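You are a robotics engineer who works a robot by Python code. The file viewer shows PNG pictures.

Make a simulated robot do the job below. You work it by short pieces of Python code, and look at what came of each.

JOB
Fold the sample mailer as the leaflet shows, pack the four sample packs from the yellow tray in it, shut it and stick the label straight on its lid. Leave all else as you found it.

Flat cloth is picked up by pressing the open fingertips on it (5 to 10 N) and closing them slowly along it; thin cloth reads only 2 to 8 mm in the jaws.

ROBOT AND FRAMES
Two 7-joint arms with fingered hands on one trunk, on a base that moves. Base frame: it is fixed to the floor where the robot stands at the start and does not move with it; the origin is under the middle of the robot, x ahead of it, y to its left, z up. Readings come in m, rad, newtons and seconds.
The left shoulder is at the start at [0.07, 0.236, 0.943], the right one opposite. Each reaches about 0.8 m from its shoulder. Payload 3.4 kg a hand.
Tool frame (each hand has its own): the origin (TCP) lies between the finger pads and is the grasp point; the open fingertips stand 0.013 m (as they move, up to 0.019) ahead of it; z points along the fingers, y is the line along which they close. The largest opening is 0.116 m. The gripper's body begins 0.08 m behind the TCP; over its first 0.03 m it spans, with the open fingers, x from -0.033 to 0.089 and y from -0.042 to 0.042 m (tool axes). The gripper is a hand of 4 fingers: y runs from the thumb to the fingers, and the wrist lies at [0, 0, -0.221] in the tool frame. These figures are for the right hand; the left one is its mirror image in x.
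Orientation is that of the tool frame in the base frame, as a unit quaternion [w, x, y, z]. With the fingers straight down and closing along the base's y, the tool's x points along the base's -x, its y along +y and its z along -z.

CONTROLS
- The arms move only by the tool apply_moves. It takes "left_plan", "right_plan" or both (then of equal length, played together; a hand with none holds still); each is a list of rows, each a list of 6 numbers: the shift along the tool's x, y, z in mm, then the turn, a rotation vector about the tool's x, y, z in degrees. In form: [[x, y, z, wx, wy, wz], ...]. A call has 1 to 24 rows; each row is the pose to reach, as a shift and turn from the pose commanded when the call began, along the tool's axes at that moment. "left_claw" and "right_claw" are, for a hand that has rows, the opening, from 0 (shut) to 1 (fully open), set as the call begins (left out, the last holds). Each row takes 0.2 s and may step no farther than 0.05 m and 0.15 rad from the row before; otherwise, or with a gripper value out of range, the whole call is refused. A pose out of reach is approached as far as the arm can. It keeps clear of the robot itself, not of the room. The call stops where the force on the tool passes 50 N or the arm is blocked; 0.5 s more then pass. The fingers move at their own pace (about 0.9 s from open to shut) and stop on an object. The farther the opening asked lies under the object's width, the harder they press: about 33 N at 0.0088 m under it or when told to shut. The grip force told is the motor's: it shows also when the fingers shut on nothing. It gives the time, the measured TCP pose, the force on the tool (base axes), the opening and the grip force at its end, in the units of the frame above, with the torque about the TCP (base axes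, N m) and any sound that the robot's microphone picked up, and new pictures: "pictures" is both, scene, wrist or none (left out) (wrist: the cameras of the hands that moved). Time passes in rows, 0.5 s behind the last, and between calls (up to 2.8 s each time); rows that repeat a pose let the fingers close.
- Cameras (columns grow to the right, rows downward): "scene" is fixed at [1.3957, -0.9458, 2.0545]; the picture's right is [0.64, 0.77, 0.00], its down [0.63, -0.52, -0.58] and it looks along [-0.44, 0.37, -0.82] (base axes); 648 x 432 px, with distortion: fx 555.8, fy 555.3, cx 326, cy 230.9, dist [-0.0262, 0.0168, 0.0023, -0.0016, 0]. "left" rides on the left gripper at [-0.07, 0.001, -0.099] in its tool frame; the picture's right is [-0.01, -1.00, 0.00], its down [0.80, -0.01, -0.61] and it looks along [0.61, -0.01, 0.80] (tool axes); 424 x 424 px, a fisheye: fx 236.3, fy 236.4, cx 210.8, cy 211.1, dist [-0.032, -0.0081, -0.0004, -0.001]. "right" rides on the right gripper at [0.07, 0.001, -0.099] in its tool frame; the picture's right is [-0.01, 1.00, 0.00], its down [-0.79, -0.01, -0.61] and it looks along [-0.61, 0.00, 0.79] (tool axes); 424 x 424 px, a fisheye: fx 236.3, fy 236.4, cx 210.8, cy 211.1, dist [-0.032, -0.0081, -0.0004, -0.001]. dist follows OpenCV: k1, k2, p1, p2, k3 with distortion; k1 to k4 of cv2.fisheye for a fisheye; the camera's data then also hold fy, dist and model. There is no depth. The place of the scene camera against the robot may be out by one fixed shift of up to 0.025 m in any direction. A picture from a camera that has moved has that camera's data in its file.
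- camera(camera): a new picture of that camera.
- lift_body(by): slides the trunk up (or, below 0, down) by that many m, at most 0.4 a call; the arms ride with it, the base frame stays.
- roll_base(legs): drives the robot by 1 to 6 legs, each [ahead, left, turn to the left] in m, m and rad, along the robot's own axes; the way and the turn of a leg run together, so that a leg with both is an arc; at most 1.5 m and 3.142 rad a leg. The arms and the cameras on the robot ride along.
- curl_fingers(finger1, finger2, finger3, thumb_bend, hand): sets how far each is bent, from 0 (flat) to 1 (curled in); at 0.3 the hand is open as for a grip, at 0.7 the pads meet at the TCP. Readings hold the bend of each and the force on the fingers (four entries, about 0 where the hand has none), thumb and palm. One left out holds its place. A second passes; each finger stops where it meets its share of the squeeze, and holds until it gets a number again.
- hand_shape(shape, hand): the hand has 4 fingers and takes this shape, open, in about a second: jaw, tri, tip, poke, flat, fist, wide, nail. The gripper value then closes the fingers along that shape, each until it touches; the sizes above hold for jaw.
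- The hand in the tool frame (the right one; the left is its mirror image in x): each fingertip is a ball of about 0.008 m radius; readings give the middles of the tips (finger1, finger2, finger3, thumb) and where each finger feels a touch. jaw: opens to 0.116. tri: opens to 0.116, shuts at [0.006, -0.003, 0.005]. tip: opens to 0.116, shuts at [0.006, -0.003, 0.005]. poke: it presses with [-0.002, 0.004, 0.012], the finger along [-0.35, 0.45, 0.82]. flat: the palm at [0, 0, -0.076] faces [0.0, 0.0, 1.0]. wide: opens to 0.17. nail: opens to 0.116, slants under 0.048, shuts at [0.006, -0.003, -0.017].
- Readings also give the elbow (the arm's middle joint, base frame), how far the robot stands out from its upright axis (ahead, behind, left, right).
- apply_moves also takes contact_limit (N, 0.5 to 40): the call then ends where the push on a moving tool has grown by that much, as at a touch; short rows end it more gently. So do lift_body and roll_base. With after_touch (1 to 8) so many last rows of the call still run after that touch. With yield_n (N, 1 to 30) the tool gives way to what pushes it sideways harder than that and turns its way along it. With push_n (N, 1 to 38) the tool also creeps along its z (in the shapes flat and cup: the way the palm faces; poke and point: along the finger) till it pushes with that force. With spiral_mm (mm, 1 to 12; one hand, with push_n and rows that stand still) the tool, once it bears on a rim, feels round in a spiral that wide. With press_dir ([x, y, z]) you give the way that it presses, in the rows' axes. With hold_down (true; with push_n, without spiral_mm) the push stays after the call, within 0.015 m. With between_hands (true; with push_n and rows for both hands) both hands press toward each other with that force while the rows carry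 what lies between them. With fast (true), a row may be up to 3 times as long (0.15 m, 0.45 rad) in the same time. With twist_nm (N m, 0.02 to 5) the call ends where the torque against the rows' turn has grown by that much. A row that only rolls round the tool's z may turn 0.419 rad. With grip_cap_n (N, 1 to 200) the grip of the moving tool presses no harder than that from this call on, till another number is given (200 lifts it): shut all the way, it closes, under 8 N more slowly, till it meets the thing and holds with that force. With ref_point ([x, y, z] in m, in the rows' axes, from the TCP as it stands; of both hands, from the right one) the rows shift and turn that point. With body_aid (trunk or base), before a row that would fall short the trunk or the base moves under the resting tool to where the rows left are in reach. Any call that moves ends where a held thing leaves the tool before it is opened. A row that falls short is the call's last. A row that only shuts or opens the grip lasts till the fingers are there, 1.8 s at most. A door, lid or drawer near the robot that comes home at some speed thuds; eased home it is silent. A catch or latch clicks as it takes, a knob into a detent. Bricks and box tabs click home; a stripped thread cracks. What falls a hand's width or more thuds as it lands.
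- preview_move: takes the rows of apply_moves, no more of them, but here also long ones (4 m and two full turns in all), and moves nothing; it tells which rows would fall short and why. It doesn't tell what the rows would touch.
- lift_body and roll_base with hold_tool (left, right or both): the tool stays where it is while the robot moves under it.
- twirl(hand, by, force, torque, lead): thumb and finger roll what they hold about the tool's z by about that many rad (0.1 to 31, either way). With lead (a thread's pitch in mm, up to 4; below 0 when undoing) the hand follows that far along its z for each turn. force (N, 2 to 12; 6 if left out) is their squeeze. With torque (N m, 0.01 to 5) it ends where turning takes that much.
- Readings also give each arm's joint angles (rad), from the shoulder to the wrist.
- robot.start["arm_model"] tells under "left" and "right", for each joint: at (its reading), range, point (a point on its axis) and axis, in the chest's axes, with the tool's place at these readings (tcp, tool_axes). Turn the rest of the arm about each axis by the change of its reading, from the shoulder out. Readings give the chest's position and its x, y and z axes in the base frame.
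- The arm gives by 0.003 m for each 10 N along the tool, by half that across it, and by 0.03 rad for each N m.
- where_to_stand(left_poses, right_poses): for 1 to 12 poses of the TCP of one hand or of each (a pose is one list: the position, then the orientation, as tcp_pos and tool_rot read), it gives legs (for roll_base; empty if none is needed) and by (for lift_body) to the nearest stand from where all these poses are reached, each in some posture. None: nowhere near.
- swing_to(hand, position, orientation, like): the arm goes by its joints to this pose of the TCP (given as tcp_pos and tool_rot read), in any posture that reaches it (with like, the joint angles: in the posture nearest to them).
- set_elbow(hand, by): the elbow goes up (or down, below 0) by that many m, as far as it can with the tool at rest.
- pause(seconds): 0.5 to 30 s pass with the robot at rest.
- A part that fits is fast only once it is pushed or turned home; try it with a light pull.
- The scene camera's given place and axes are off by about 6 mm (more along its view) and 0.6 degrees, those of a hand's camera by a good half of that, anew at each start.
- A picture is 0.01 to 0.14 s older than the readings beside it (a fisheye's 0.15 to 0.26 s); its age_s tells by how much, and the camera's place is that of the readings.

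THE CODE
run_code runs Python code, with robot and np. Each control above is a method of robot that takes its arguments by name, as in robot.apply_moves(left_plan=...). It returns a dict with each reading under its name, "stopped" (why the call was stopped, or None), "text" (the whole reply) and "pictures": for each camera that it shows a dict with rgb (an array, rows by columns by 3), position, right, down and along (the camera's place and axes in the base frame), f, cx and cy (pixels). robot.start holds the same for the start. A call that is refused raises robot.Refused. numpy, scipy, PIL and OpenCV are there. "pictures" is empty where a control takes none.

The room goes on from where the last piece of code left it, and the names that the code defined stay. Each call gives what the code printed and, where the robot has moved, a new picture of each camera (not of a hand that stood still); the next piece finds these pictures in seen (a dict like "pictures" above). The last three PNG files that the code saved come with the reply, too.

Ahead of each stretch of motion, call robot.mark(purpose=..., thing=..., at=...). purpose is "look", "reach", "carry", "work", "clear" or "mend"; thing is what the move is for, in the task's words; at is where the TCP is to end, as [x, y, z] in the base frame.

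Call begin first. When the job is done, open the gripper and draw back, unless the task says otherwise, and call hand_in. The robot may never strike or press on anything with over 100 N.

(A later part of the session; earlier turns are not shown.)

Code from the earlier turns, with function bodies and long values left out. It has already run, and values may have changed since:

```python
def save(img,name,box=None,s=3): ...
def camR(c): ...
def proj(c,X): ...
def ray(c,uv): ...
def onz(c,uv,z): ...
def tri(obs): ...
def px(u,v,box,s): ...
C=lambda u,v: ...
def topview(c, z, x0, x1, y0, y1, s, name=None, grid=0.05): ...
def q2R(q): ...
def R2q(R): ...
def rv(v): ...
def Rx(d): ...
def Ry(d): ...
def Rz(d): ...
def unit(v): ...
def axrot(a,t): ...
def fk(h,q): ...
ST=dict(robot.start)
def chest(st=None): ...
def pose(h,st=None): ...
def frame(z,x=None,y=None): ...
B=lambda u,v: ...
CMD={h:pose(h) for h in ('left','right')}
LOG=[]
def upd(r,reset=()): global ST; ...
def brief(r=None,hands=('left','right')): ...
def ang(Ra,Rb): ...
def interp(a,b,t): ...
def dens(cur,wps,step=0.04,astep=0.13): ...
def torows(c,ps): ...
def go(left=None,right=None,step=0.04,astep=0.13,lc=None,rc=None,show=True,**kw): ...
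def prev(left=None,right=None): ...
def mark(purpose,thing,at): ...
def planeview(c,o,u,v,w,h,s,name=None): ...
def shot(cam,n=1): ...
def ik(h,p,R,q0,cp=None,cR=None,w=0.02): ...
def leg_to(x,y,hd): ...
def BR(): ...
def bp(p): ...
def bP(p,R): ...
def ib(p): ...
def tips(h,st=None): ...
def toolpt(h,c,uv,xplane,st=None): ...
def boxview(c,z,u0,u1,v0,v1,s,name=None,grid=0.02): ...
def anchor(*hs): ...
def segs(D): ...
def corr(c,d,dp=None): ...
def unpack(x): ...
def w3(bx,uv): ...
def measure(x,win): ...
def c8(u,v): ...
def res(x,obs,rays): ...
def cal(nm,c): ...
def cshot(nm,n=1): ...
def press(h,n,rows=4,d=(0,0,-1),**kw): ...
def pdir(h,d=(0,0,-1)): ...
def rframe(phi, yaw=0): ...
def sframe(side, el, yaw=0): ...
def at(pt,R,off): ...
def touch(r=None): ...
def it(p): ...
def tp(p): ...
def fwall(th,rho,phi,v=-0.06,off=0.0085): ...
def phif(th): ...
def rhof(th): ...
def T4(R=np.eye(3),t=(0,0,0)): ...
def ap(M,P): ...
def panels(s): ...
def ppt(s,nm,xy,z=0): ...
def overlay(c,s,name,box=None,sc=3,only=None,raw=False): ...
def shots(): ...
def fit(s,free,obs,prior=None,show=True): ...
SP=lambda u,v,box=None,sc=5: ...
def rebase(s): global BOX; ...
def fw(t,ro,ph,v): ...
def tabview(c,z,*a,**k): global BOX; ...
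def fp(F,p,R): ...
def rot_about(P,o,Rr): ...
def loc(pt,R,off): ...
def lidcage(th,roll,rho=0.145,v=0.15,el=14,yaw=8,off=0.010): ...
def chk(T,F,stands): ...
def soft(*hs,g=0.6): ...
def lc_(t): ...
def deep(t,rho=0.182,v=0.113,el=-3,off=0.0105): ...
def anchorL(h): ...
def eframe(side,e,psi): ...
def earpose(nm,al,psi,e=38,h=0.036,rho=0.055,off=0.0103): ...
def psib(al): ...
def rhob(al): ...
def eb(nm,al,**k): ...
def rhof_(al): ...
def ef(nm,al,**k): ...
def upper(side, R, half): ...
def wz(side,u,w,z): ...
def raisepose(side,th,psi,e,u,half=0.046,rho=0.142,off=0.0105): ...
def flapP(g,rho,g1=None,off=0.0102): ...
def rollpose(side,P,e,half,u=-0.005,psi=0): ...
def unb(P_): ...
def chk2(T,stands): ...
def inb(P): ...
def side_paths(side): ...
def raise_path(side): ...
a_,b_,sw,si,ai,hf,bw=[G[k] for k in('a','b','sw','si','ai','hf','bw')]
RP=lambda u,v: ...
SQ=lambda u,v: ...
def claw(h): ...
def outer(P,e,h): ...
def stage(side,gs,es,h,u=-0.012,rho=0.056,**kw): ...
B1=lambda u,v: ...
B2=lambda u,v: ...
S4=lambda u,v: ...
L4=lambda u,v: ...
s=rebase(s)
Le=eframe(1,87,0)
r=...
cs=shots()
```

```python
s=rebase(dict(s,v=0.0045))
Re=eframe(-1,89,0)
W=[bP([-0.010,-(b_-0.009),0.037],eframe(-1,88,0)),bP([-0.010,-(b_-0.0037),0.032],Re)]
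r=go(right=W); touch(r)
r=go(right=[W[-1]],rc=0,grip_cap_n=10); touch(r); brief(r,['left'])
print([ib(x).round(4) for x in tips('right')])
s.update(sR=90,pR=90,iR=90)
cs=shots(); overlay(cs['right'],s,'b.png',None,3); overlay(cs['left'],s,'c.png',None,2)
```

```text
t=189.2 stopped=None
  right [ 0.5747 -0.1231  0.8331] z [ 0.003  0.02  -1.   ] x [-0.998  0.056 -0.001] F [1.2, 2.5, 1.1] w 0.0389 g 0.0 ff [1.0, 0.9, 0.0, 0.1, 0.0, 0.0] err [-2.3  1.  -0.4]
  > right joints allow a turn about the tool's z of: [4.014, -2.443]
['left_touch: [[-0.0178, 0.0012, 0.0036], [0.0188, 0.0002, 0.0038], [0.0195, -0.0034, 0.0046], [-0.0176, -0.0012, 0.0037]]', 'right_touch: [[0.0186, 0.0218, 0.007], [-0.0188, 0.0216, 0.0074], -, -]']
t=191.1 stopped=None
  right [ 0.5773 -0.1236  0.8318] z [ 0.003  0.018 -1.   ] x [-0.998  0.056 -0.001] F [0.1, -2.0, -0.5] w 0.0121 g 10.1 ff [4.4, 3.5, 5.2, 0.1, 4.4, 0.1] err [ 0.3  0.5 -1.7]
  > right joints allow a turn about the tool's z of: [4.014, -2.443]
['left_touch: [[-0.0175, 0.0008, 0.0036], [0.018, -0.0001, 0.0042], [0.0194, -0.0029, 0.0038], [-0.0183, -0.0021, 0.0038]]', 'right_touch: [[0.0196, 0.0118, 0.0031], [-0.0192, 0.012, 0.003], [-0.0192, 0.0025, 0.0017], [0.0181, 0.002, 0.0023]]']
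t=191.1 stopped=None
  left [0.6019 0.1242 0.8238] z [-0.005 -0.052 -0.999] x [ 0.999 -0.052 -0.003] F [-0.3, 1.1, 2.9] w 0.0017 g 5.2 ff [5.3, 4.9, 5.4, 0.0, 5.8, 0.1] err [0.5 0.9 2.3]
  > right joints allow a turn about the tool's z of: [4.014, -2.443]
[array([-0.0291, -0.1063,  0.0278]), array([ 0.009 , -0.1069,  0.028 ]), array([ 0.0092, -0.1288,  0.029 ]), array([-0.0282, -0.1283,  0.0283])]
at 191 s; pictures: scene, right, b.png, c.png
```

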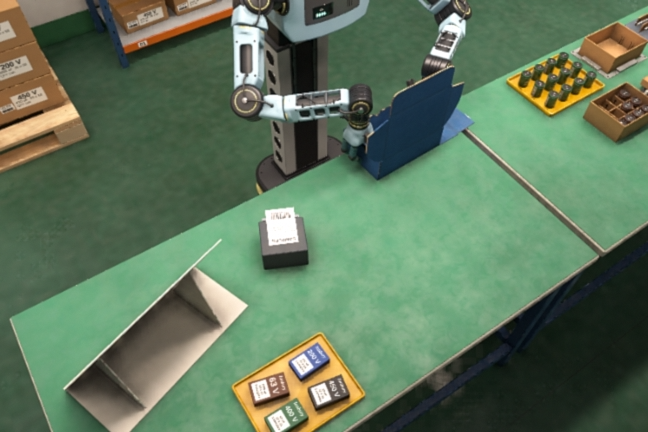

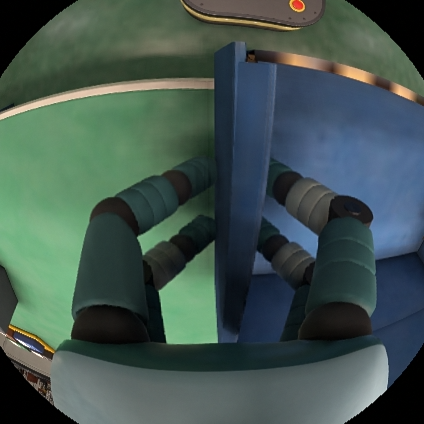

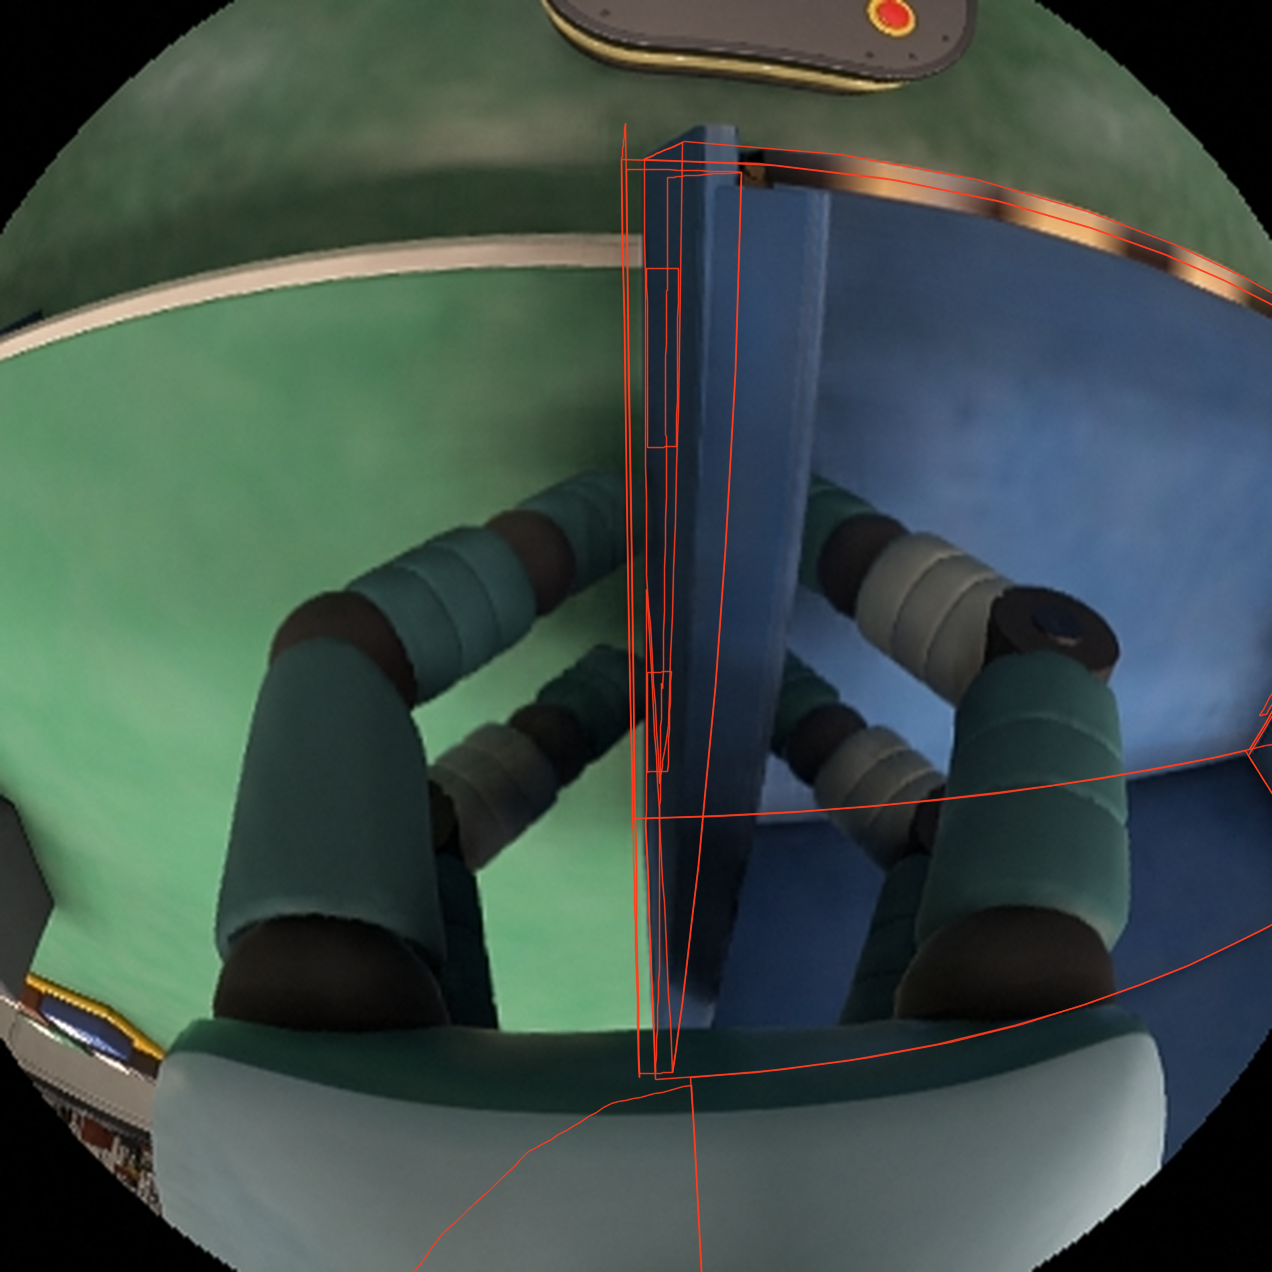

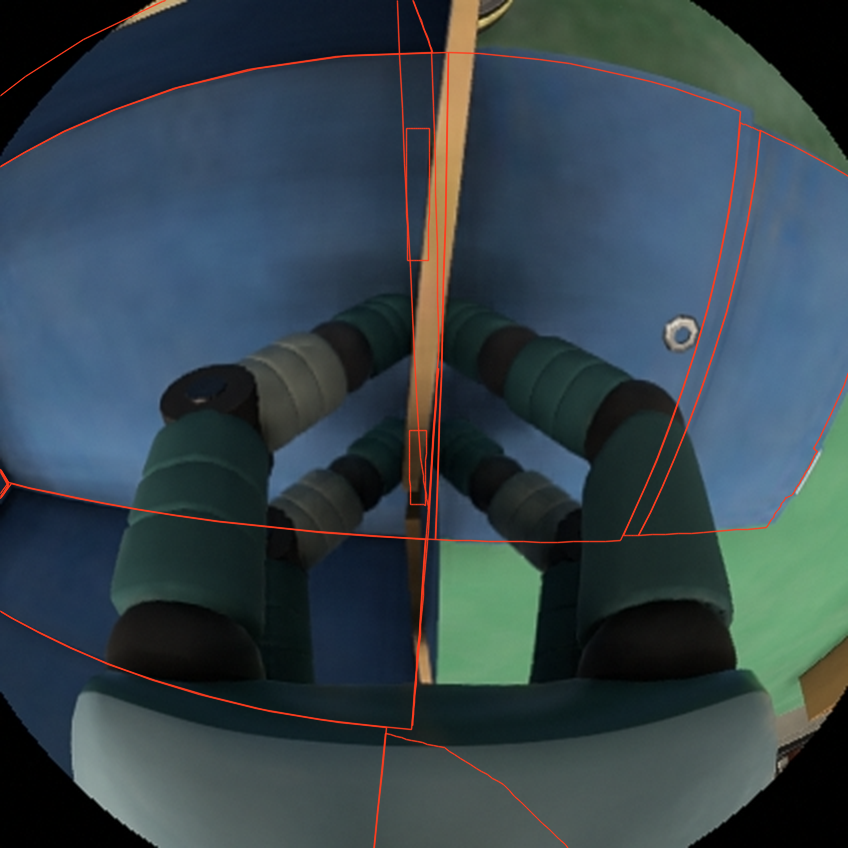

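```python
print(LOG[-1]['text']); print([k for k in LOG[-1].keys()])
for r_ in LOG[-12:]:
    print([l for l in r_['text'].split('\n') if 'click' in l or 'sound' in l or 'hear' in l])
overlay(cs['right'],s,'b.png',(190,20,320,130),9,raw=True); overlay(cs['left'],s,'c.png',(0,100,100,300),5,raw=True)
```

```text
time: 191.1
left_tcp_pos: [0.6019, 0.1242, 0.8238]
left_tool_rot: [0.026, 0.999, -0.026, -0.002]
left_contact_force: [-0.3, 1.1, 2.9]
left_mean force: [0.41, 0.07, 2.68]
left_torque: [0.0, 0.03, 0.02]
left_gripper_width: 0.0017
left_grasp_force: 5.2
left_shape: jaw
left_bend: [0.71, 0.71, 0.7, 0.69]
left_finger forces: [5.3, 4.9, 5.4, 0.0, 5.8, 0.1]
left_fingertips: [[-0.0194, 0.0068, 0.0039], [0.0183, 0.0059, 0.0043], [0.019, -0.0096, 0.0046], [-0.018, -0.0074, 0.0041]]
left_touch: [[-0.0175, 0.0008, 0.0036], [0.018, -0.0001, 0.0042], [0.0194, -0.0029, 0.0038], [-0.0183, -0.0021, 0.0038]]
left_joint angles: [0.737, 0.651, -1.044, 1.834, 0.972, -1.63, -0.541]
left_elbow: [0.4357, 0.3929, 1.031]
right_tcp_pos: [0.5773, -0.1236, 0.8318]
right_tool_rot: [0.001, 0.028, 1.0, 0.009]
right_contact_force: [0.1, -2.0, -0.5]
right_mean force: [0.04, 0.33, 0.82]
right_torque: [-0.02, 0.01, -0.02]
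right_gripper_width: 0.0121
right_grasp_force: 10.1
right_shape: jaw
right_bend: [0.64, 0.64, 0.73, 0.77]
right_finger forces: [4.4, 3.5, 5.2, 0.1, 4.4, 0.1]
right_fingertips: [[0.0194, 0.018, 0.0028], [-0.0187, 0.0175, 0.0026], [-0.019, -0.0044, 0.0012], [0.0184, -0.004, 0.0019]]
right_touch: [[0.0196, 0.0118, 0.0031], [-0.0192, 0.012, 0.003], [-0.0192, 0.0025, 0.0017], [0.0181, 0.002, 0.0023]]
right_joint angles: [0.717, 0.56, -1.002, 1.817, 0.906, -1.724, -0.632]
right_elbow: [0.3641, -0.3482, 1.0191]
right joints allow a turn about the tool's z of: [4.014, -2.443]
trunk travel left (down, up): [-0.701, 0.239]
robot x, y, heading: [0.1587, 0.0386, -0.104]
stands out: [0.479, 0.263, 0.455, 0.434]
chest position: [0.1626, 0.037, 1.1948]
chest axes: [[0.9944, -0.1059, -0.0025], [0.1059, 0.9944, 0.0002], [0.0024, -0.0005, 1.0]]
['stopped', 'text', 'time', 'left_tcp_pos', 'left_tool_rot', 'left_contact_force', 'left_mean force', 'left_torque', 'left_gripper_width', 'left_grasp_force', 'left_shape', 'left_bend', 'left_finger forces', 'left_fingertips', 'left_touch', 'left_joint angles', 'left_elbow', 'right_tcp_pos', 'right_tool_rot', 'right_contact_force', 'right_mean force', 'right_torque', 'right_gripper_width', 'right_grasp_force', 'right_shape', 'right_bend', 'right_finger forces', 'right_fingertips', 'right_touch', 'right_joint angles', 'right_elbow', "right joints allow a turn about the tool's z of", 'trunk travel left (down, up)', 'robot x, y, heading', 'stands out', 'chest position', 'chest axes', 'pictures']
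[]
[]
[]
[]
[]
[]
[]
[]
[]
[]
[]
[]
at 191 s; pictures: b.png, c.png
```

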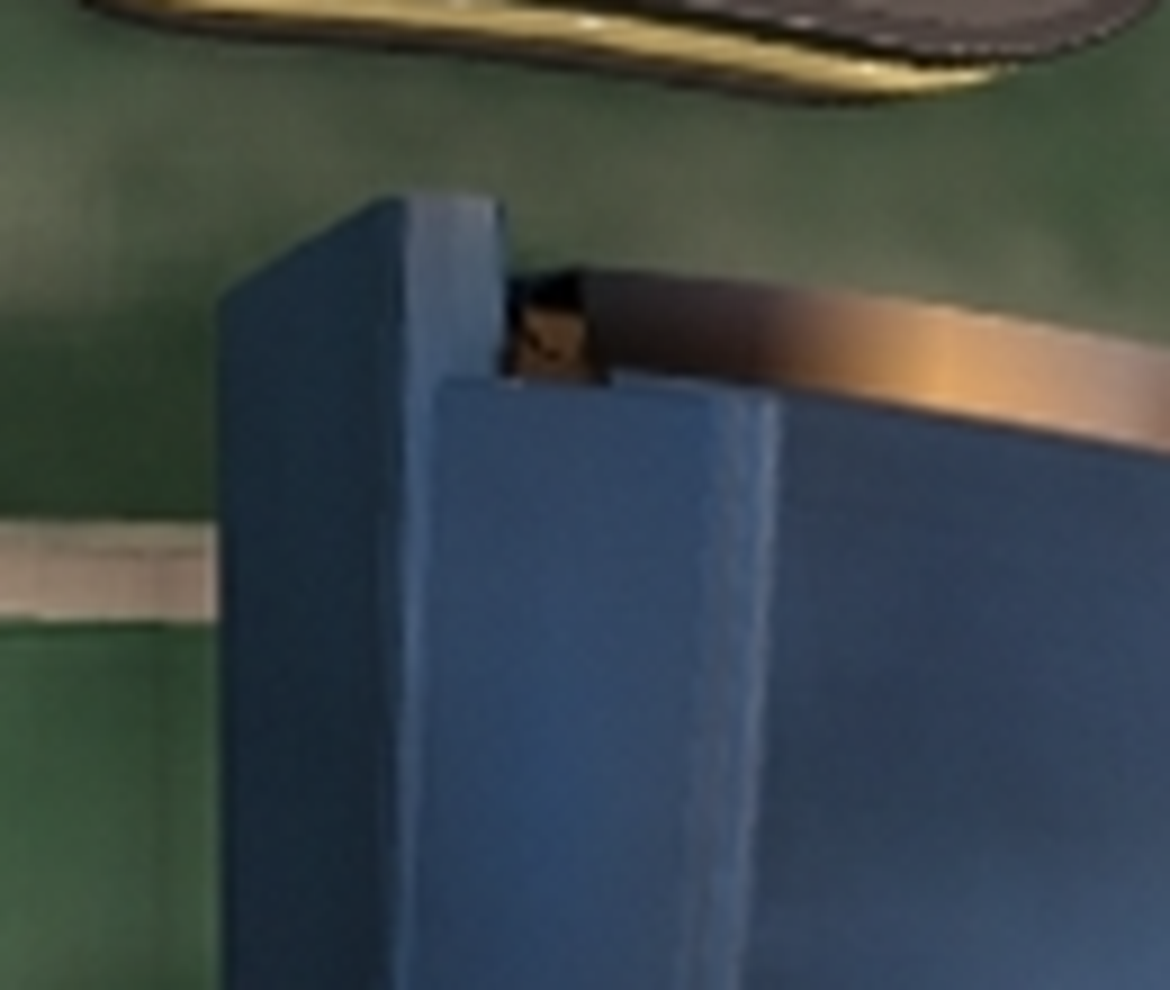

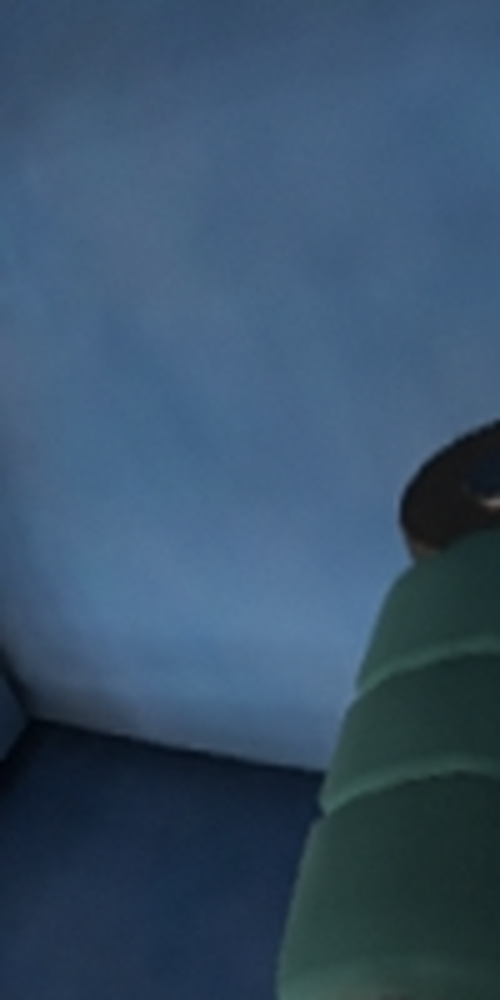

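```python
r=go(right=[CMD['right']],rc=0,grip_cap_n=22); touch(r); print(ST['right_fingertips'])
if not any('click' in l for l in r['text'].split('\n')):
    p,R=CMD['right']
    r=go(right=[(p+[0,0,-0.010],R)],step=0.0025,contact_limit=22); touch(r); print(ST['right_fingertips'])
cs=shots(); overlay(cs['right'],s,'b.png',None,3,raw=True); overlay(cs['left'],s,'c.png',None,2)
```

```text
t=191.9 stopped=None
  right [ 0.5773 -0.1233  0.832 ] z [ 0.003  0.02  -1.   ] x [-0.998  0.056 -0.001] F [0.2, -2.7, 0.0] w 0.0108 g 22.2 ff [15.0, 14.2, 16.1, 0.0, 15.0, 0.0] err [ 0.3  0.8 -1.5]
  > right joints allow a turn about the tool's z of: [4.014, -2.443]
['left_touch: [[-0.017, 0.0007, 0.0038], [0.0179, -0.0002, 0.0035], [0.0193, -0.0033, 0.0043], [-0.0178, -0.0017, 0.0038]]', 'right_touch: [[0.018, 0.0114, 0.0025], [-0.0187, 0.012, 0.0019], [-0.0196, 0.0025, 0.0016], [0.0178, 0.0016, 0.0013]]']
[[0.019, 0.0162, 0.003], [-0.0187, 0.017, 0.0021], [-0.0194, -0.0023, 0.0013], [0.0175, -0.0027, 0.0009]]
t=193.3 stopped=None
  right [ 0.5759 -0.1239  0.8269] z [ 0.007  0.024 -1.   ] x [-0.998  0.056 -0.005] F [-1.2, -3.4, 13.9] w 0.0109 g 21.8 ff [16.3, 14.8, 17.7, 0.1, 17.0, 0.0] err [-1.1  0.2  3.4]
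  > right joints allow a turn about the tool's z of: [4.189, -2.443]
['left_touch: [[-0.0174, 0.0007, 0.0037], [0.0182, 0.0, 0.0045], [0.0181, -0.0035, 0.0044], [-0.0183, -0.0023, 0.0043]]', 'right_touch: [[0.0191, 0.0112, 0.002], [-0.0182, 0.0126, 0.0018], [-0.0189, 0.0024, 0.0027], [0.0184, 0.0018, 0.001]]']
[[0.0196, 0.0161, 0.0022], [-0.0187, 0.017, 0.0021], [-0.0194, -0.0023, 0.0013], [0.0175, -0.0027, 0.0009]]
at 193 s; pictures: scene, right, b.png, c.png
```

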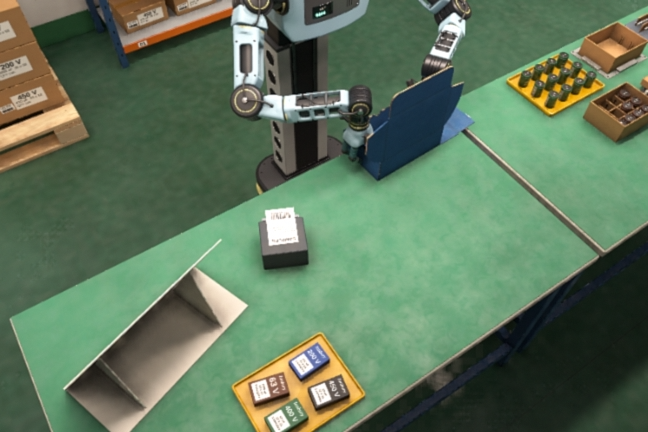

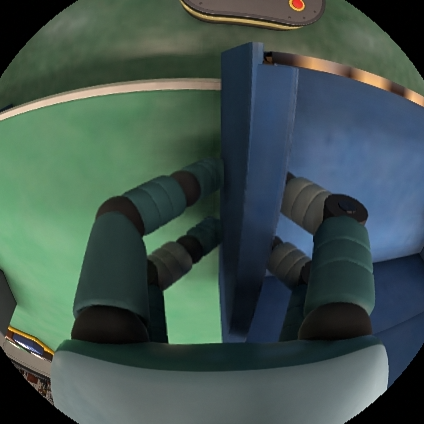

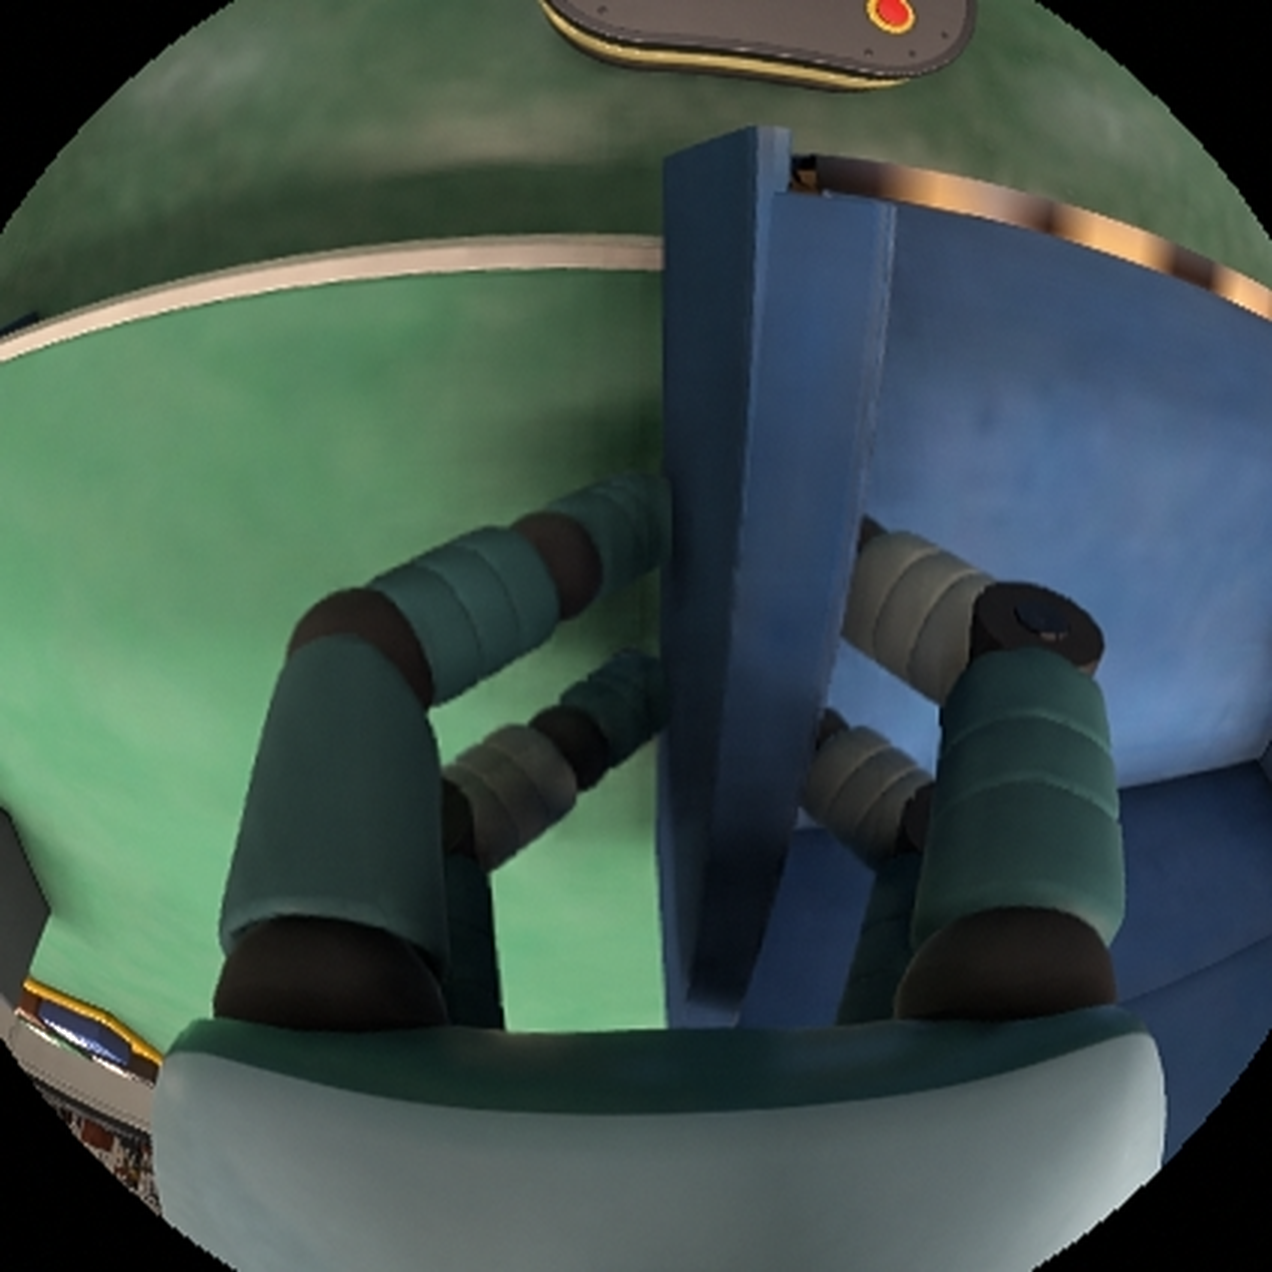

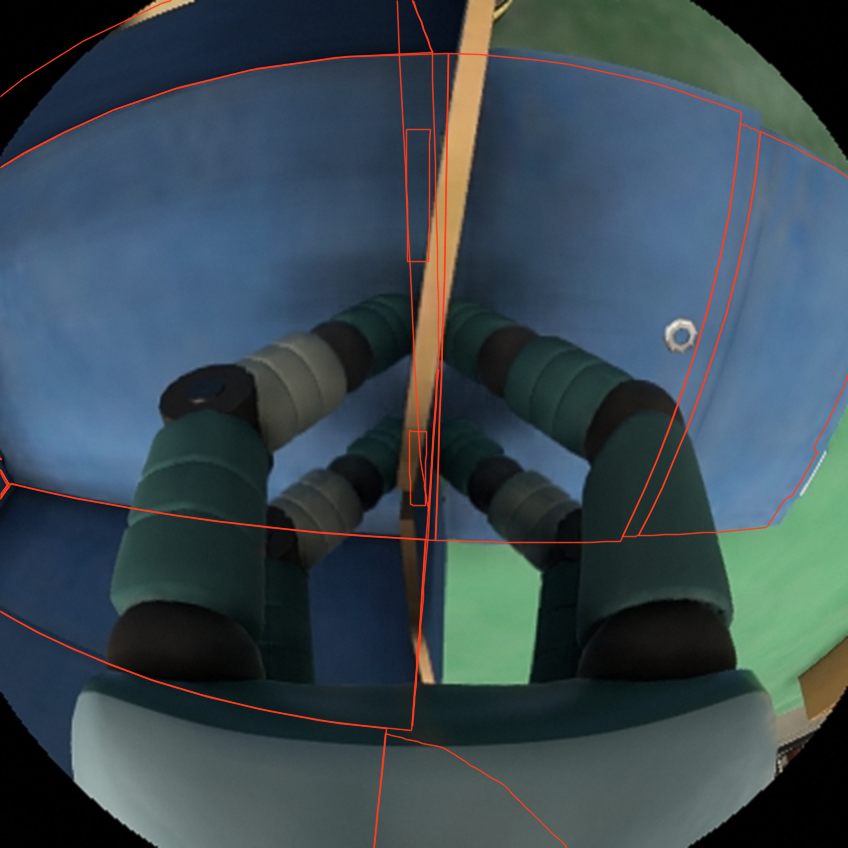

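```python
overlay(cs['right'],s,'b.png',(205,290,275,350),16,raw=True); overlay(cs['right'],s,'c.png',(210,30,320,100),11,raw=True); overlay(cs['left'],s,'a.png',(0,170,60,290),9,raw=True)
```

```text
at 193 s; pictures: b.png, c.png, a.png
```

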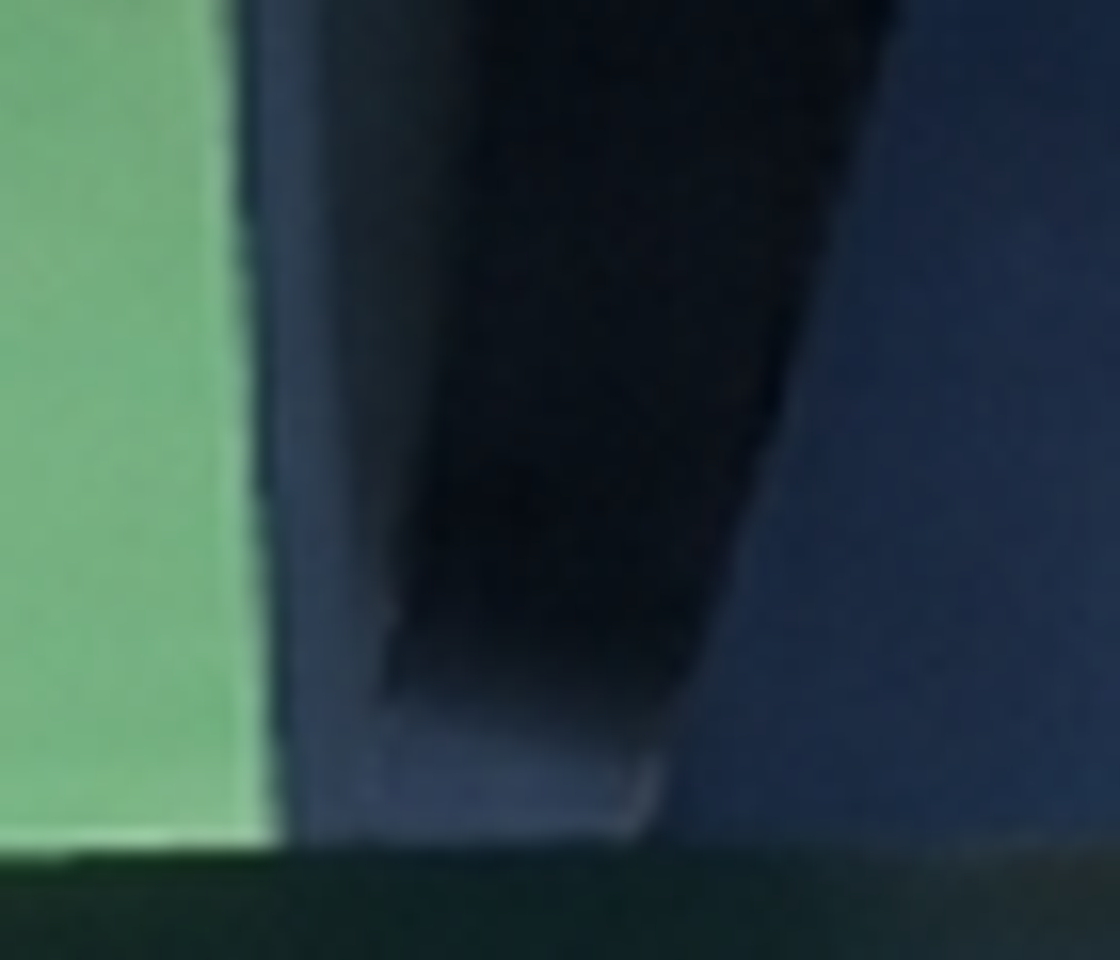

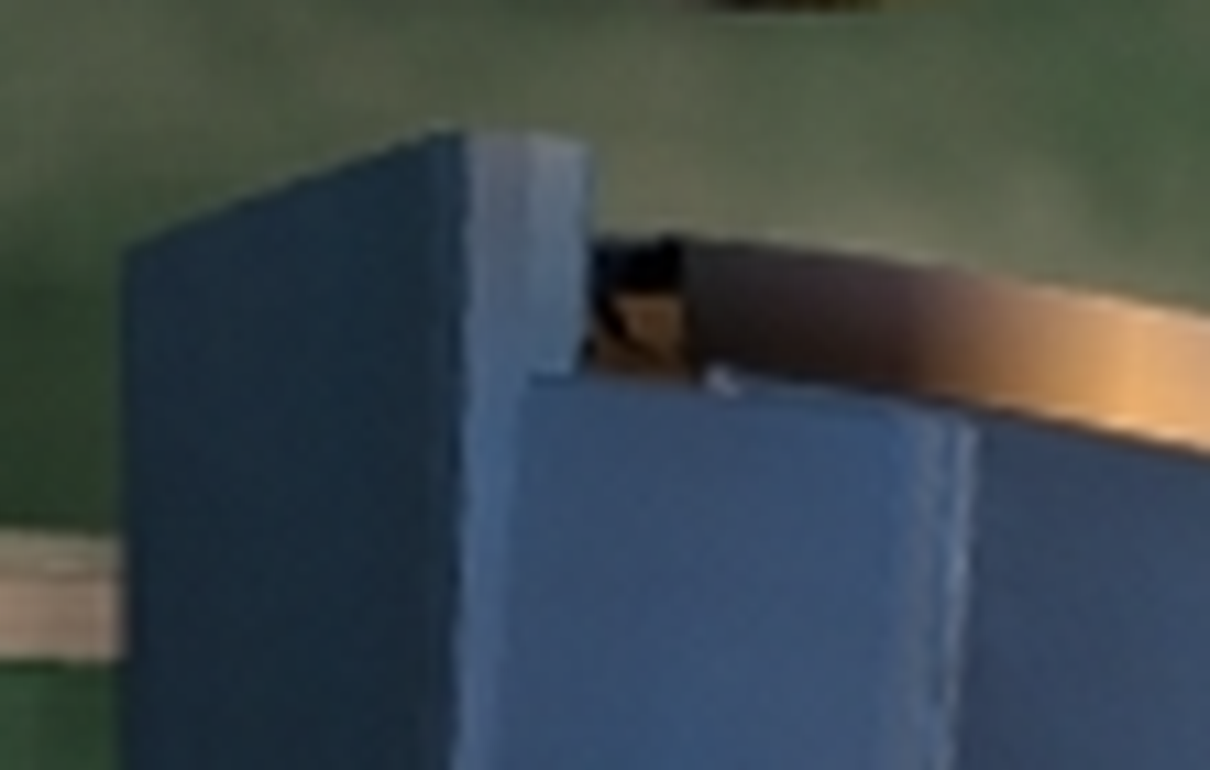

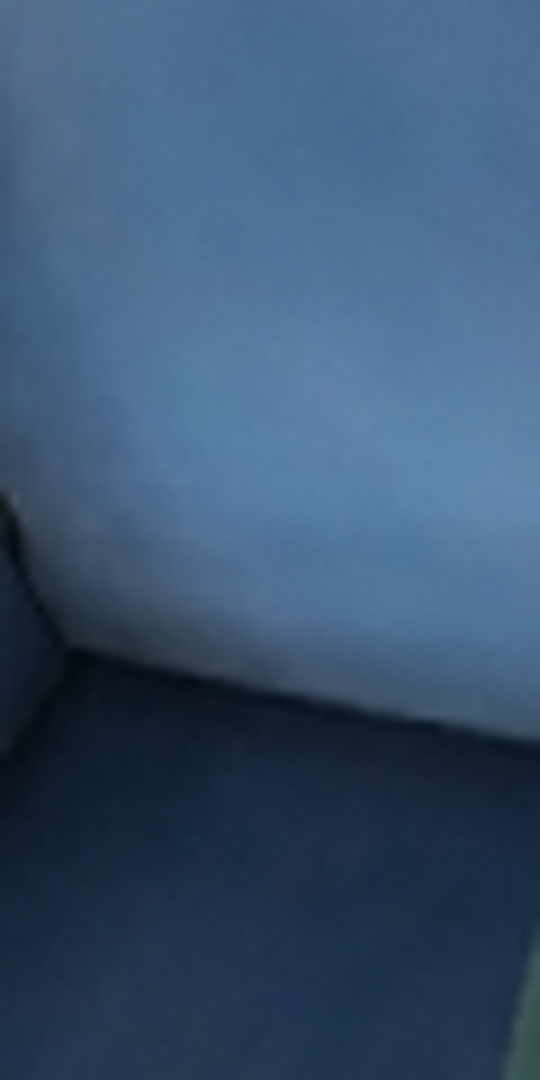

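```python
p,R=CMD['right']
r=go(right=[(p,R),(p+[0,0,-0.002],R),(p+[0,0,-0.004],R)],rc=0,grip_cap_n=9); touch(r); print(ST['right_fingertips'],ST['right_mean force'] if 'right_mean force' in r else '')
print(ib(pose('right')[0]))
cs=shots(); overlay(cs['right'],s,'b.png',None,3,raw=True); overlay(cs['left'],s,'a.png',(0,170,60,290),9,raw=True)
```

```text
t=194.5 stopped=None
  right [ 0.5766 -0.1247  0.8224] z [ 0.007  0.024 -1.   ] x [-0.998  0.056 -0.005] F [-2.3, -0.4, 13.9] w 0.011 g 8.9 ff [6.1, 4.9, 5.6, 0.0, 5.9, 0.0] err [-0.4 -0.6  2.9]
  > right joints allow a turn about the tool's z of: [4.363, -2.443]
['left_touch: [[-0.0179, 0.0015, 0.0046], [0.0183, -0.0003, 0.0046], [0.0191, -0.0032, 0.0031], [-0.0178, -0.0009, 0.0044]]', 'right_touch: [[0.0185, 0.0109, 0.0024], [-0.0185, 0.0116, 0.0018], [-0.0194, 0.0018, 0.0022], [0.0174, 0.0025, 0.0012]]']
[[0.0188, 0.0175, 0.0015], [-0.0187, 0.017, 0.0021], [-0.0194, -0.0052, 0.0022], [0.0182, -0.0042, 0.002]] 
[-0.0104 -0.1255  0.0209]
at 195 s; pictures: scene, right, b.png, a.png
```

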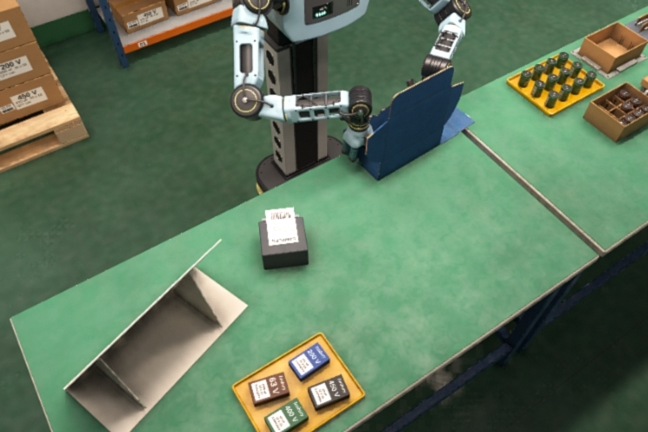

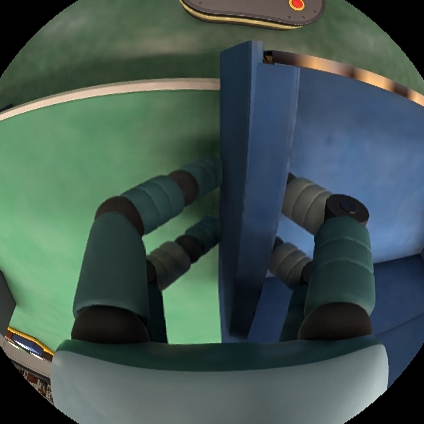

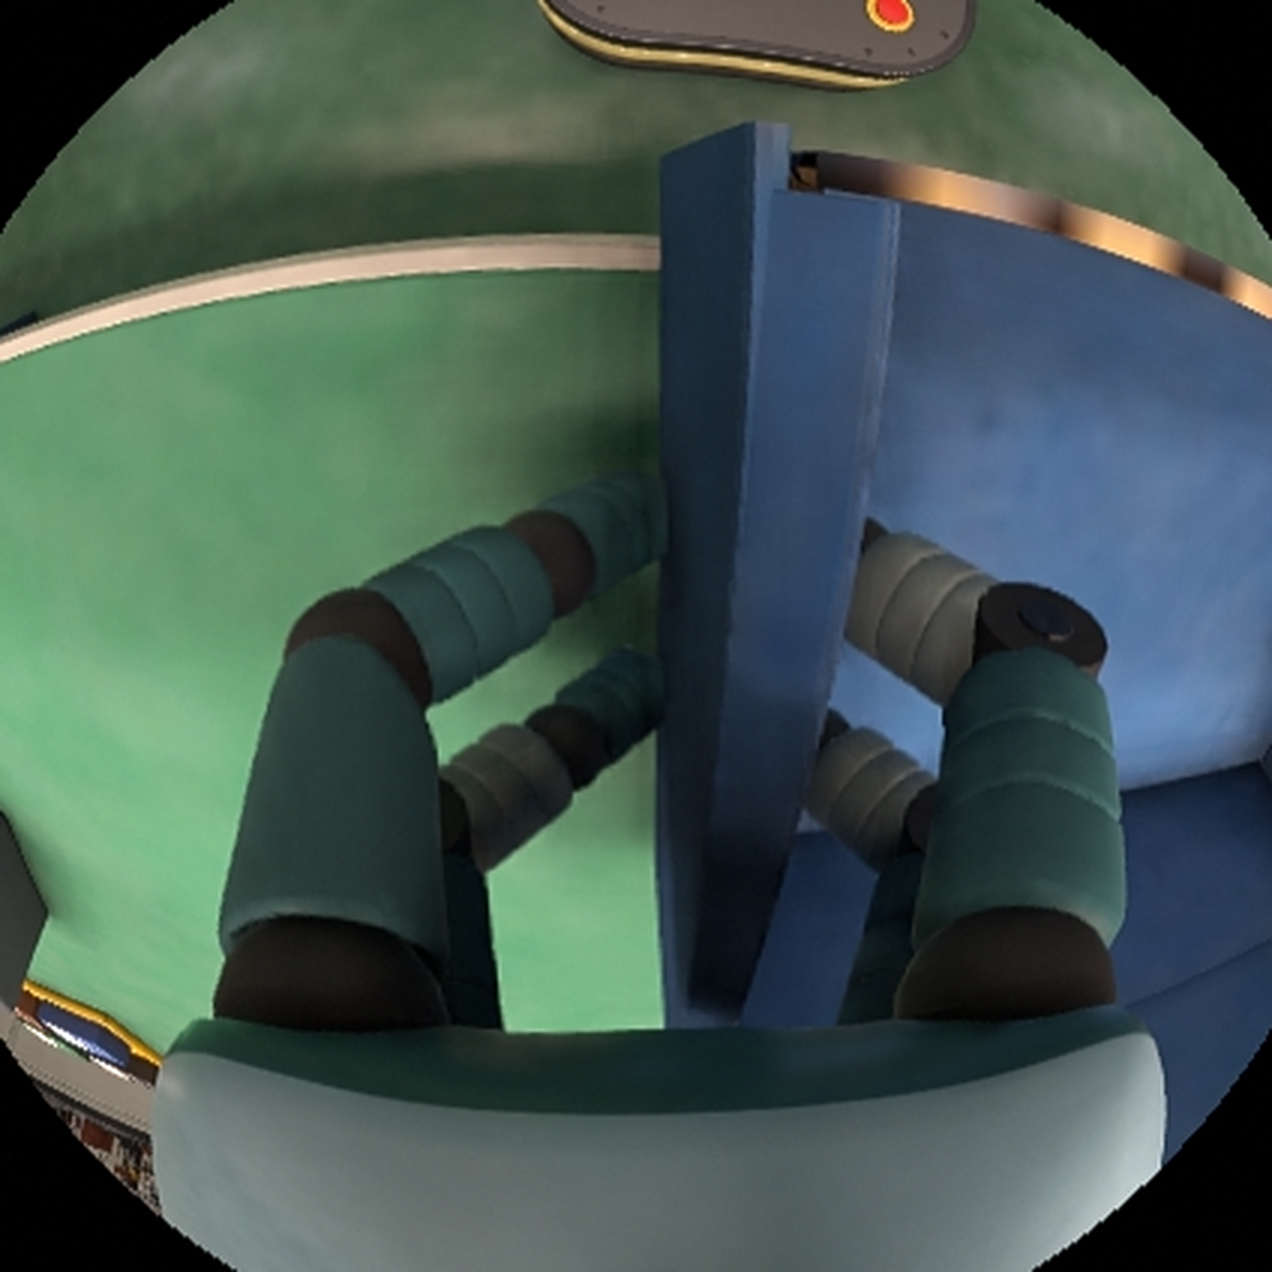

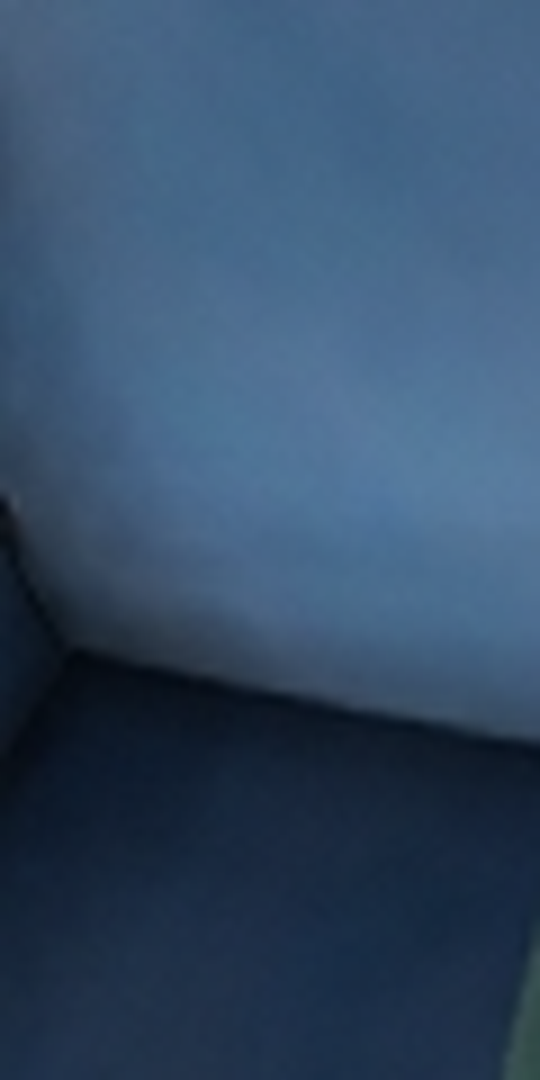

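```python
anchorL('left'); print(inb(CMD['left']))
Lw=[bP([0.001,0.128,0.05],Le),bP([0.0,0.130,0.09],eframe(1,80,0)),bP([-0.005,0.135,0.118],eframe(1,62,0))]
mark('clear','left ears',Lw[-1][0])
r=go(left=Lw,lc=0.028/0.116,grip_cap_n=200); brief(r,['right'])
cs=shots(); overlay(cs['left'],s,'a.png',None,3,raw=True); overlay(cs['right'],s,'b.png',None,2,raw=True); overlay(cs['scene'],s,'c.png',(270,40,550,280),4)
```

```text
[0.002 0.125 0.023]
t=196.3 stopped=None
  left [0.596  0.1345 0.9192] z [-0.022 -0.467 -0.884] x [ 0.999 -0.051  0.002] F [-0.3, -0.1, 0.5] w 0.0292 g 0.1 ff [0.0, 0.0, 0.0, 0.0, 0.1, 0.1] err [ 0.  -0.6 -0.3]
  > left joints allow a turn about the tool's z of: [2.269, -3.84]
t=196.3 stopped=None
  right [ 0.5758 -0.1225  0.8214] z [ 0.007  0.024 -1.   ] x [-0.998  0.056 -0.005] F [-1.0, 0.7, 10.6] w 0.0106 g 9.4 ff [4.7, 4.9, 5.2, 0.0, 4.6, 0.1] err [-1.2  1.6  1.9]
  > left joints allow a turn about the tool's z of: [2.269, -3.84]
at 196 s; pictures: scene, left, a.png, b.png, c.png
```

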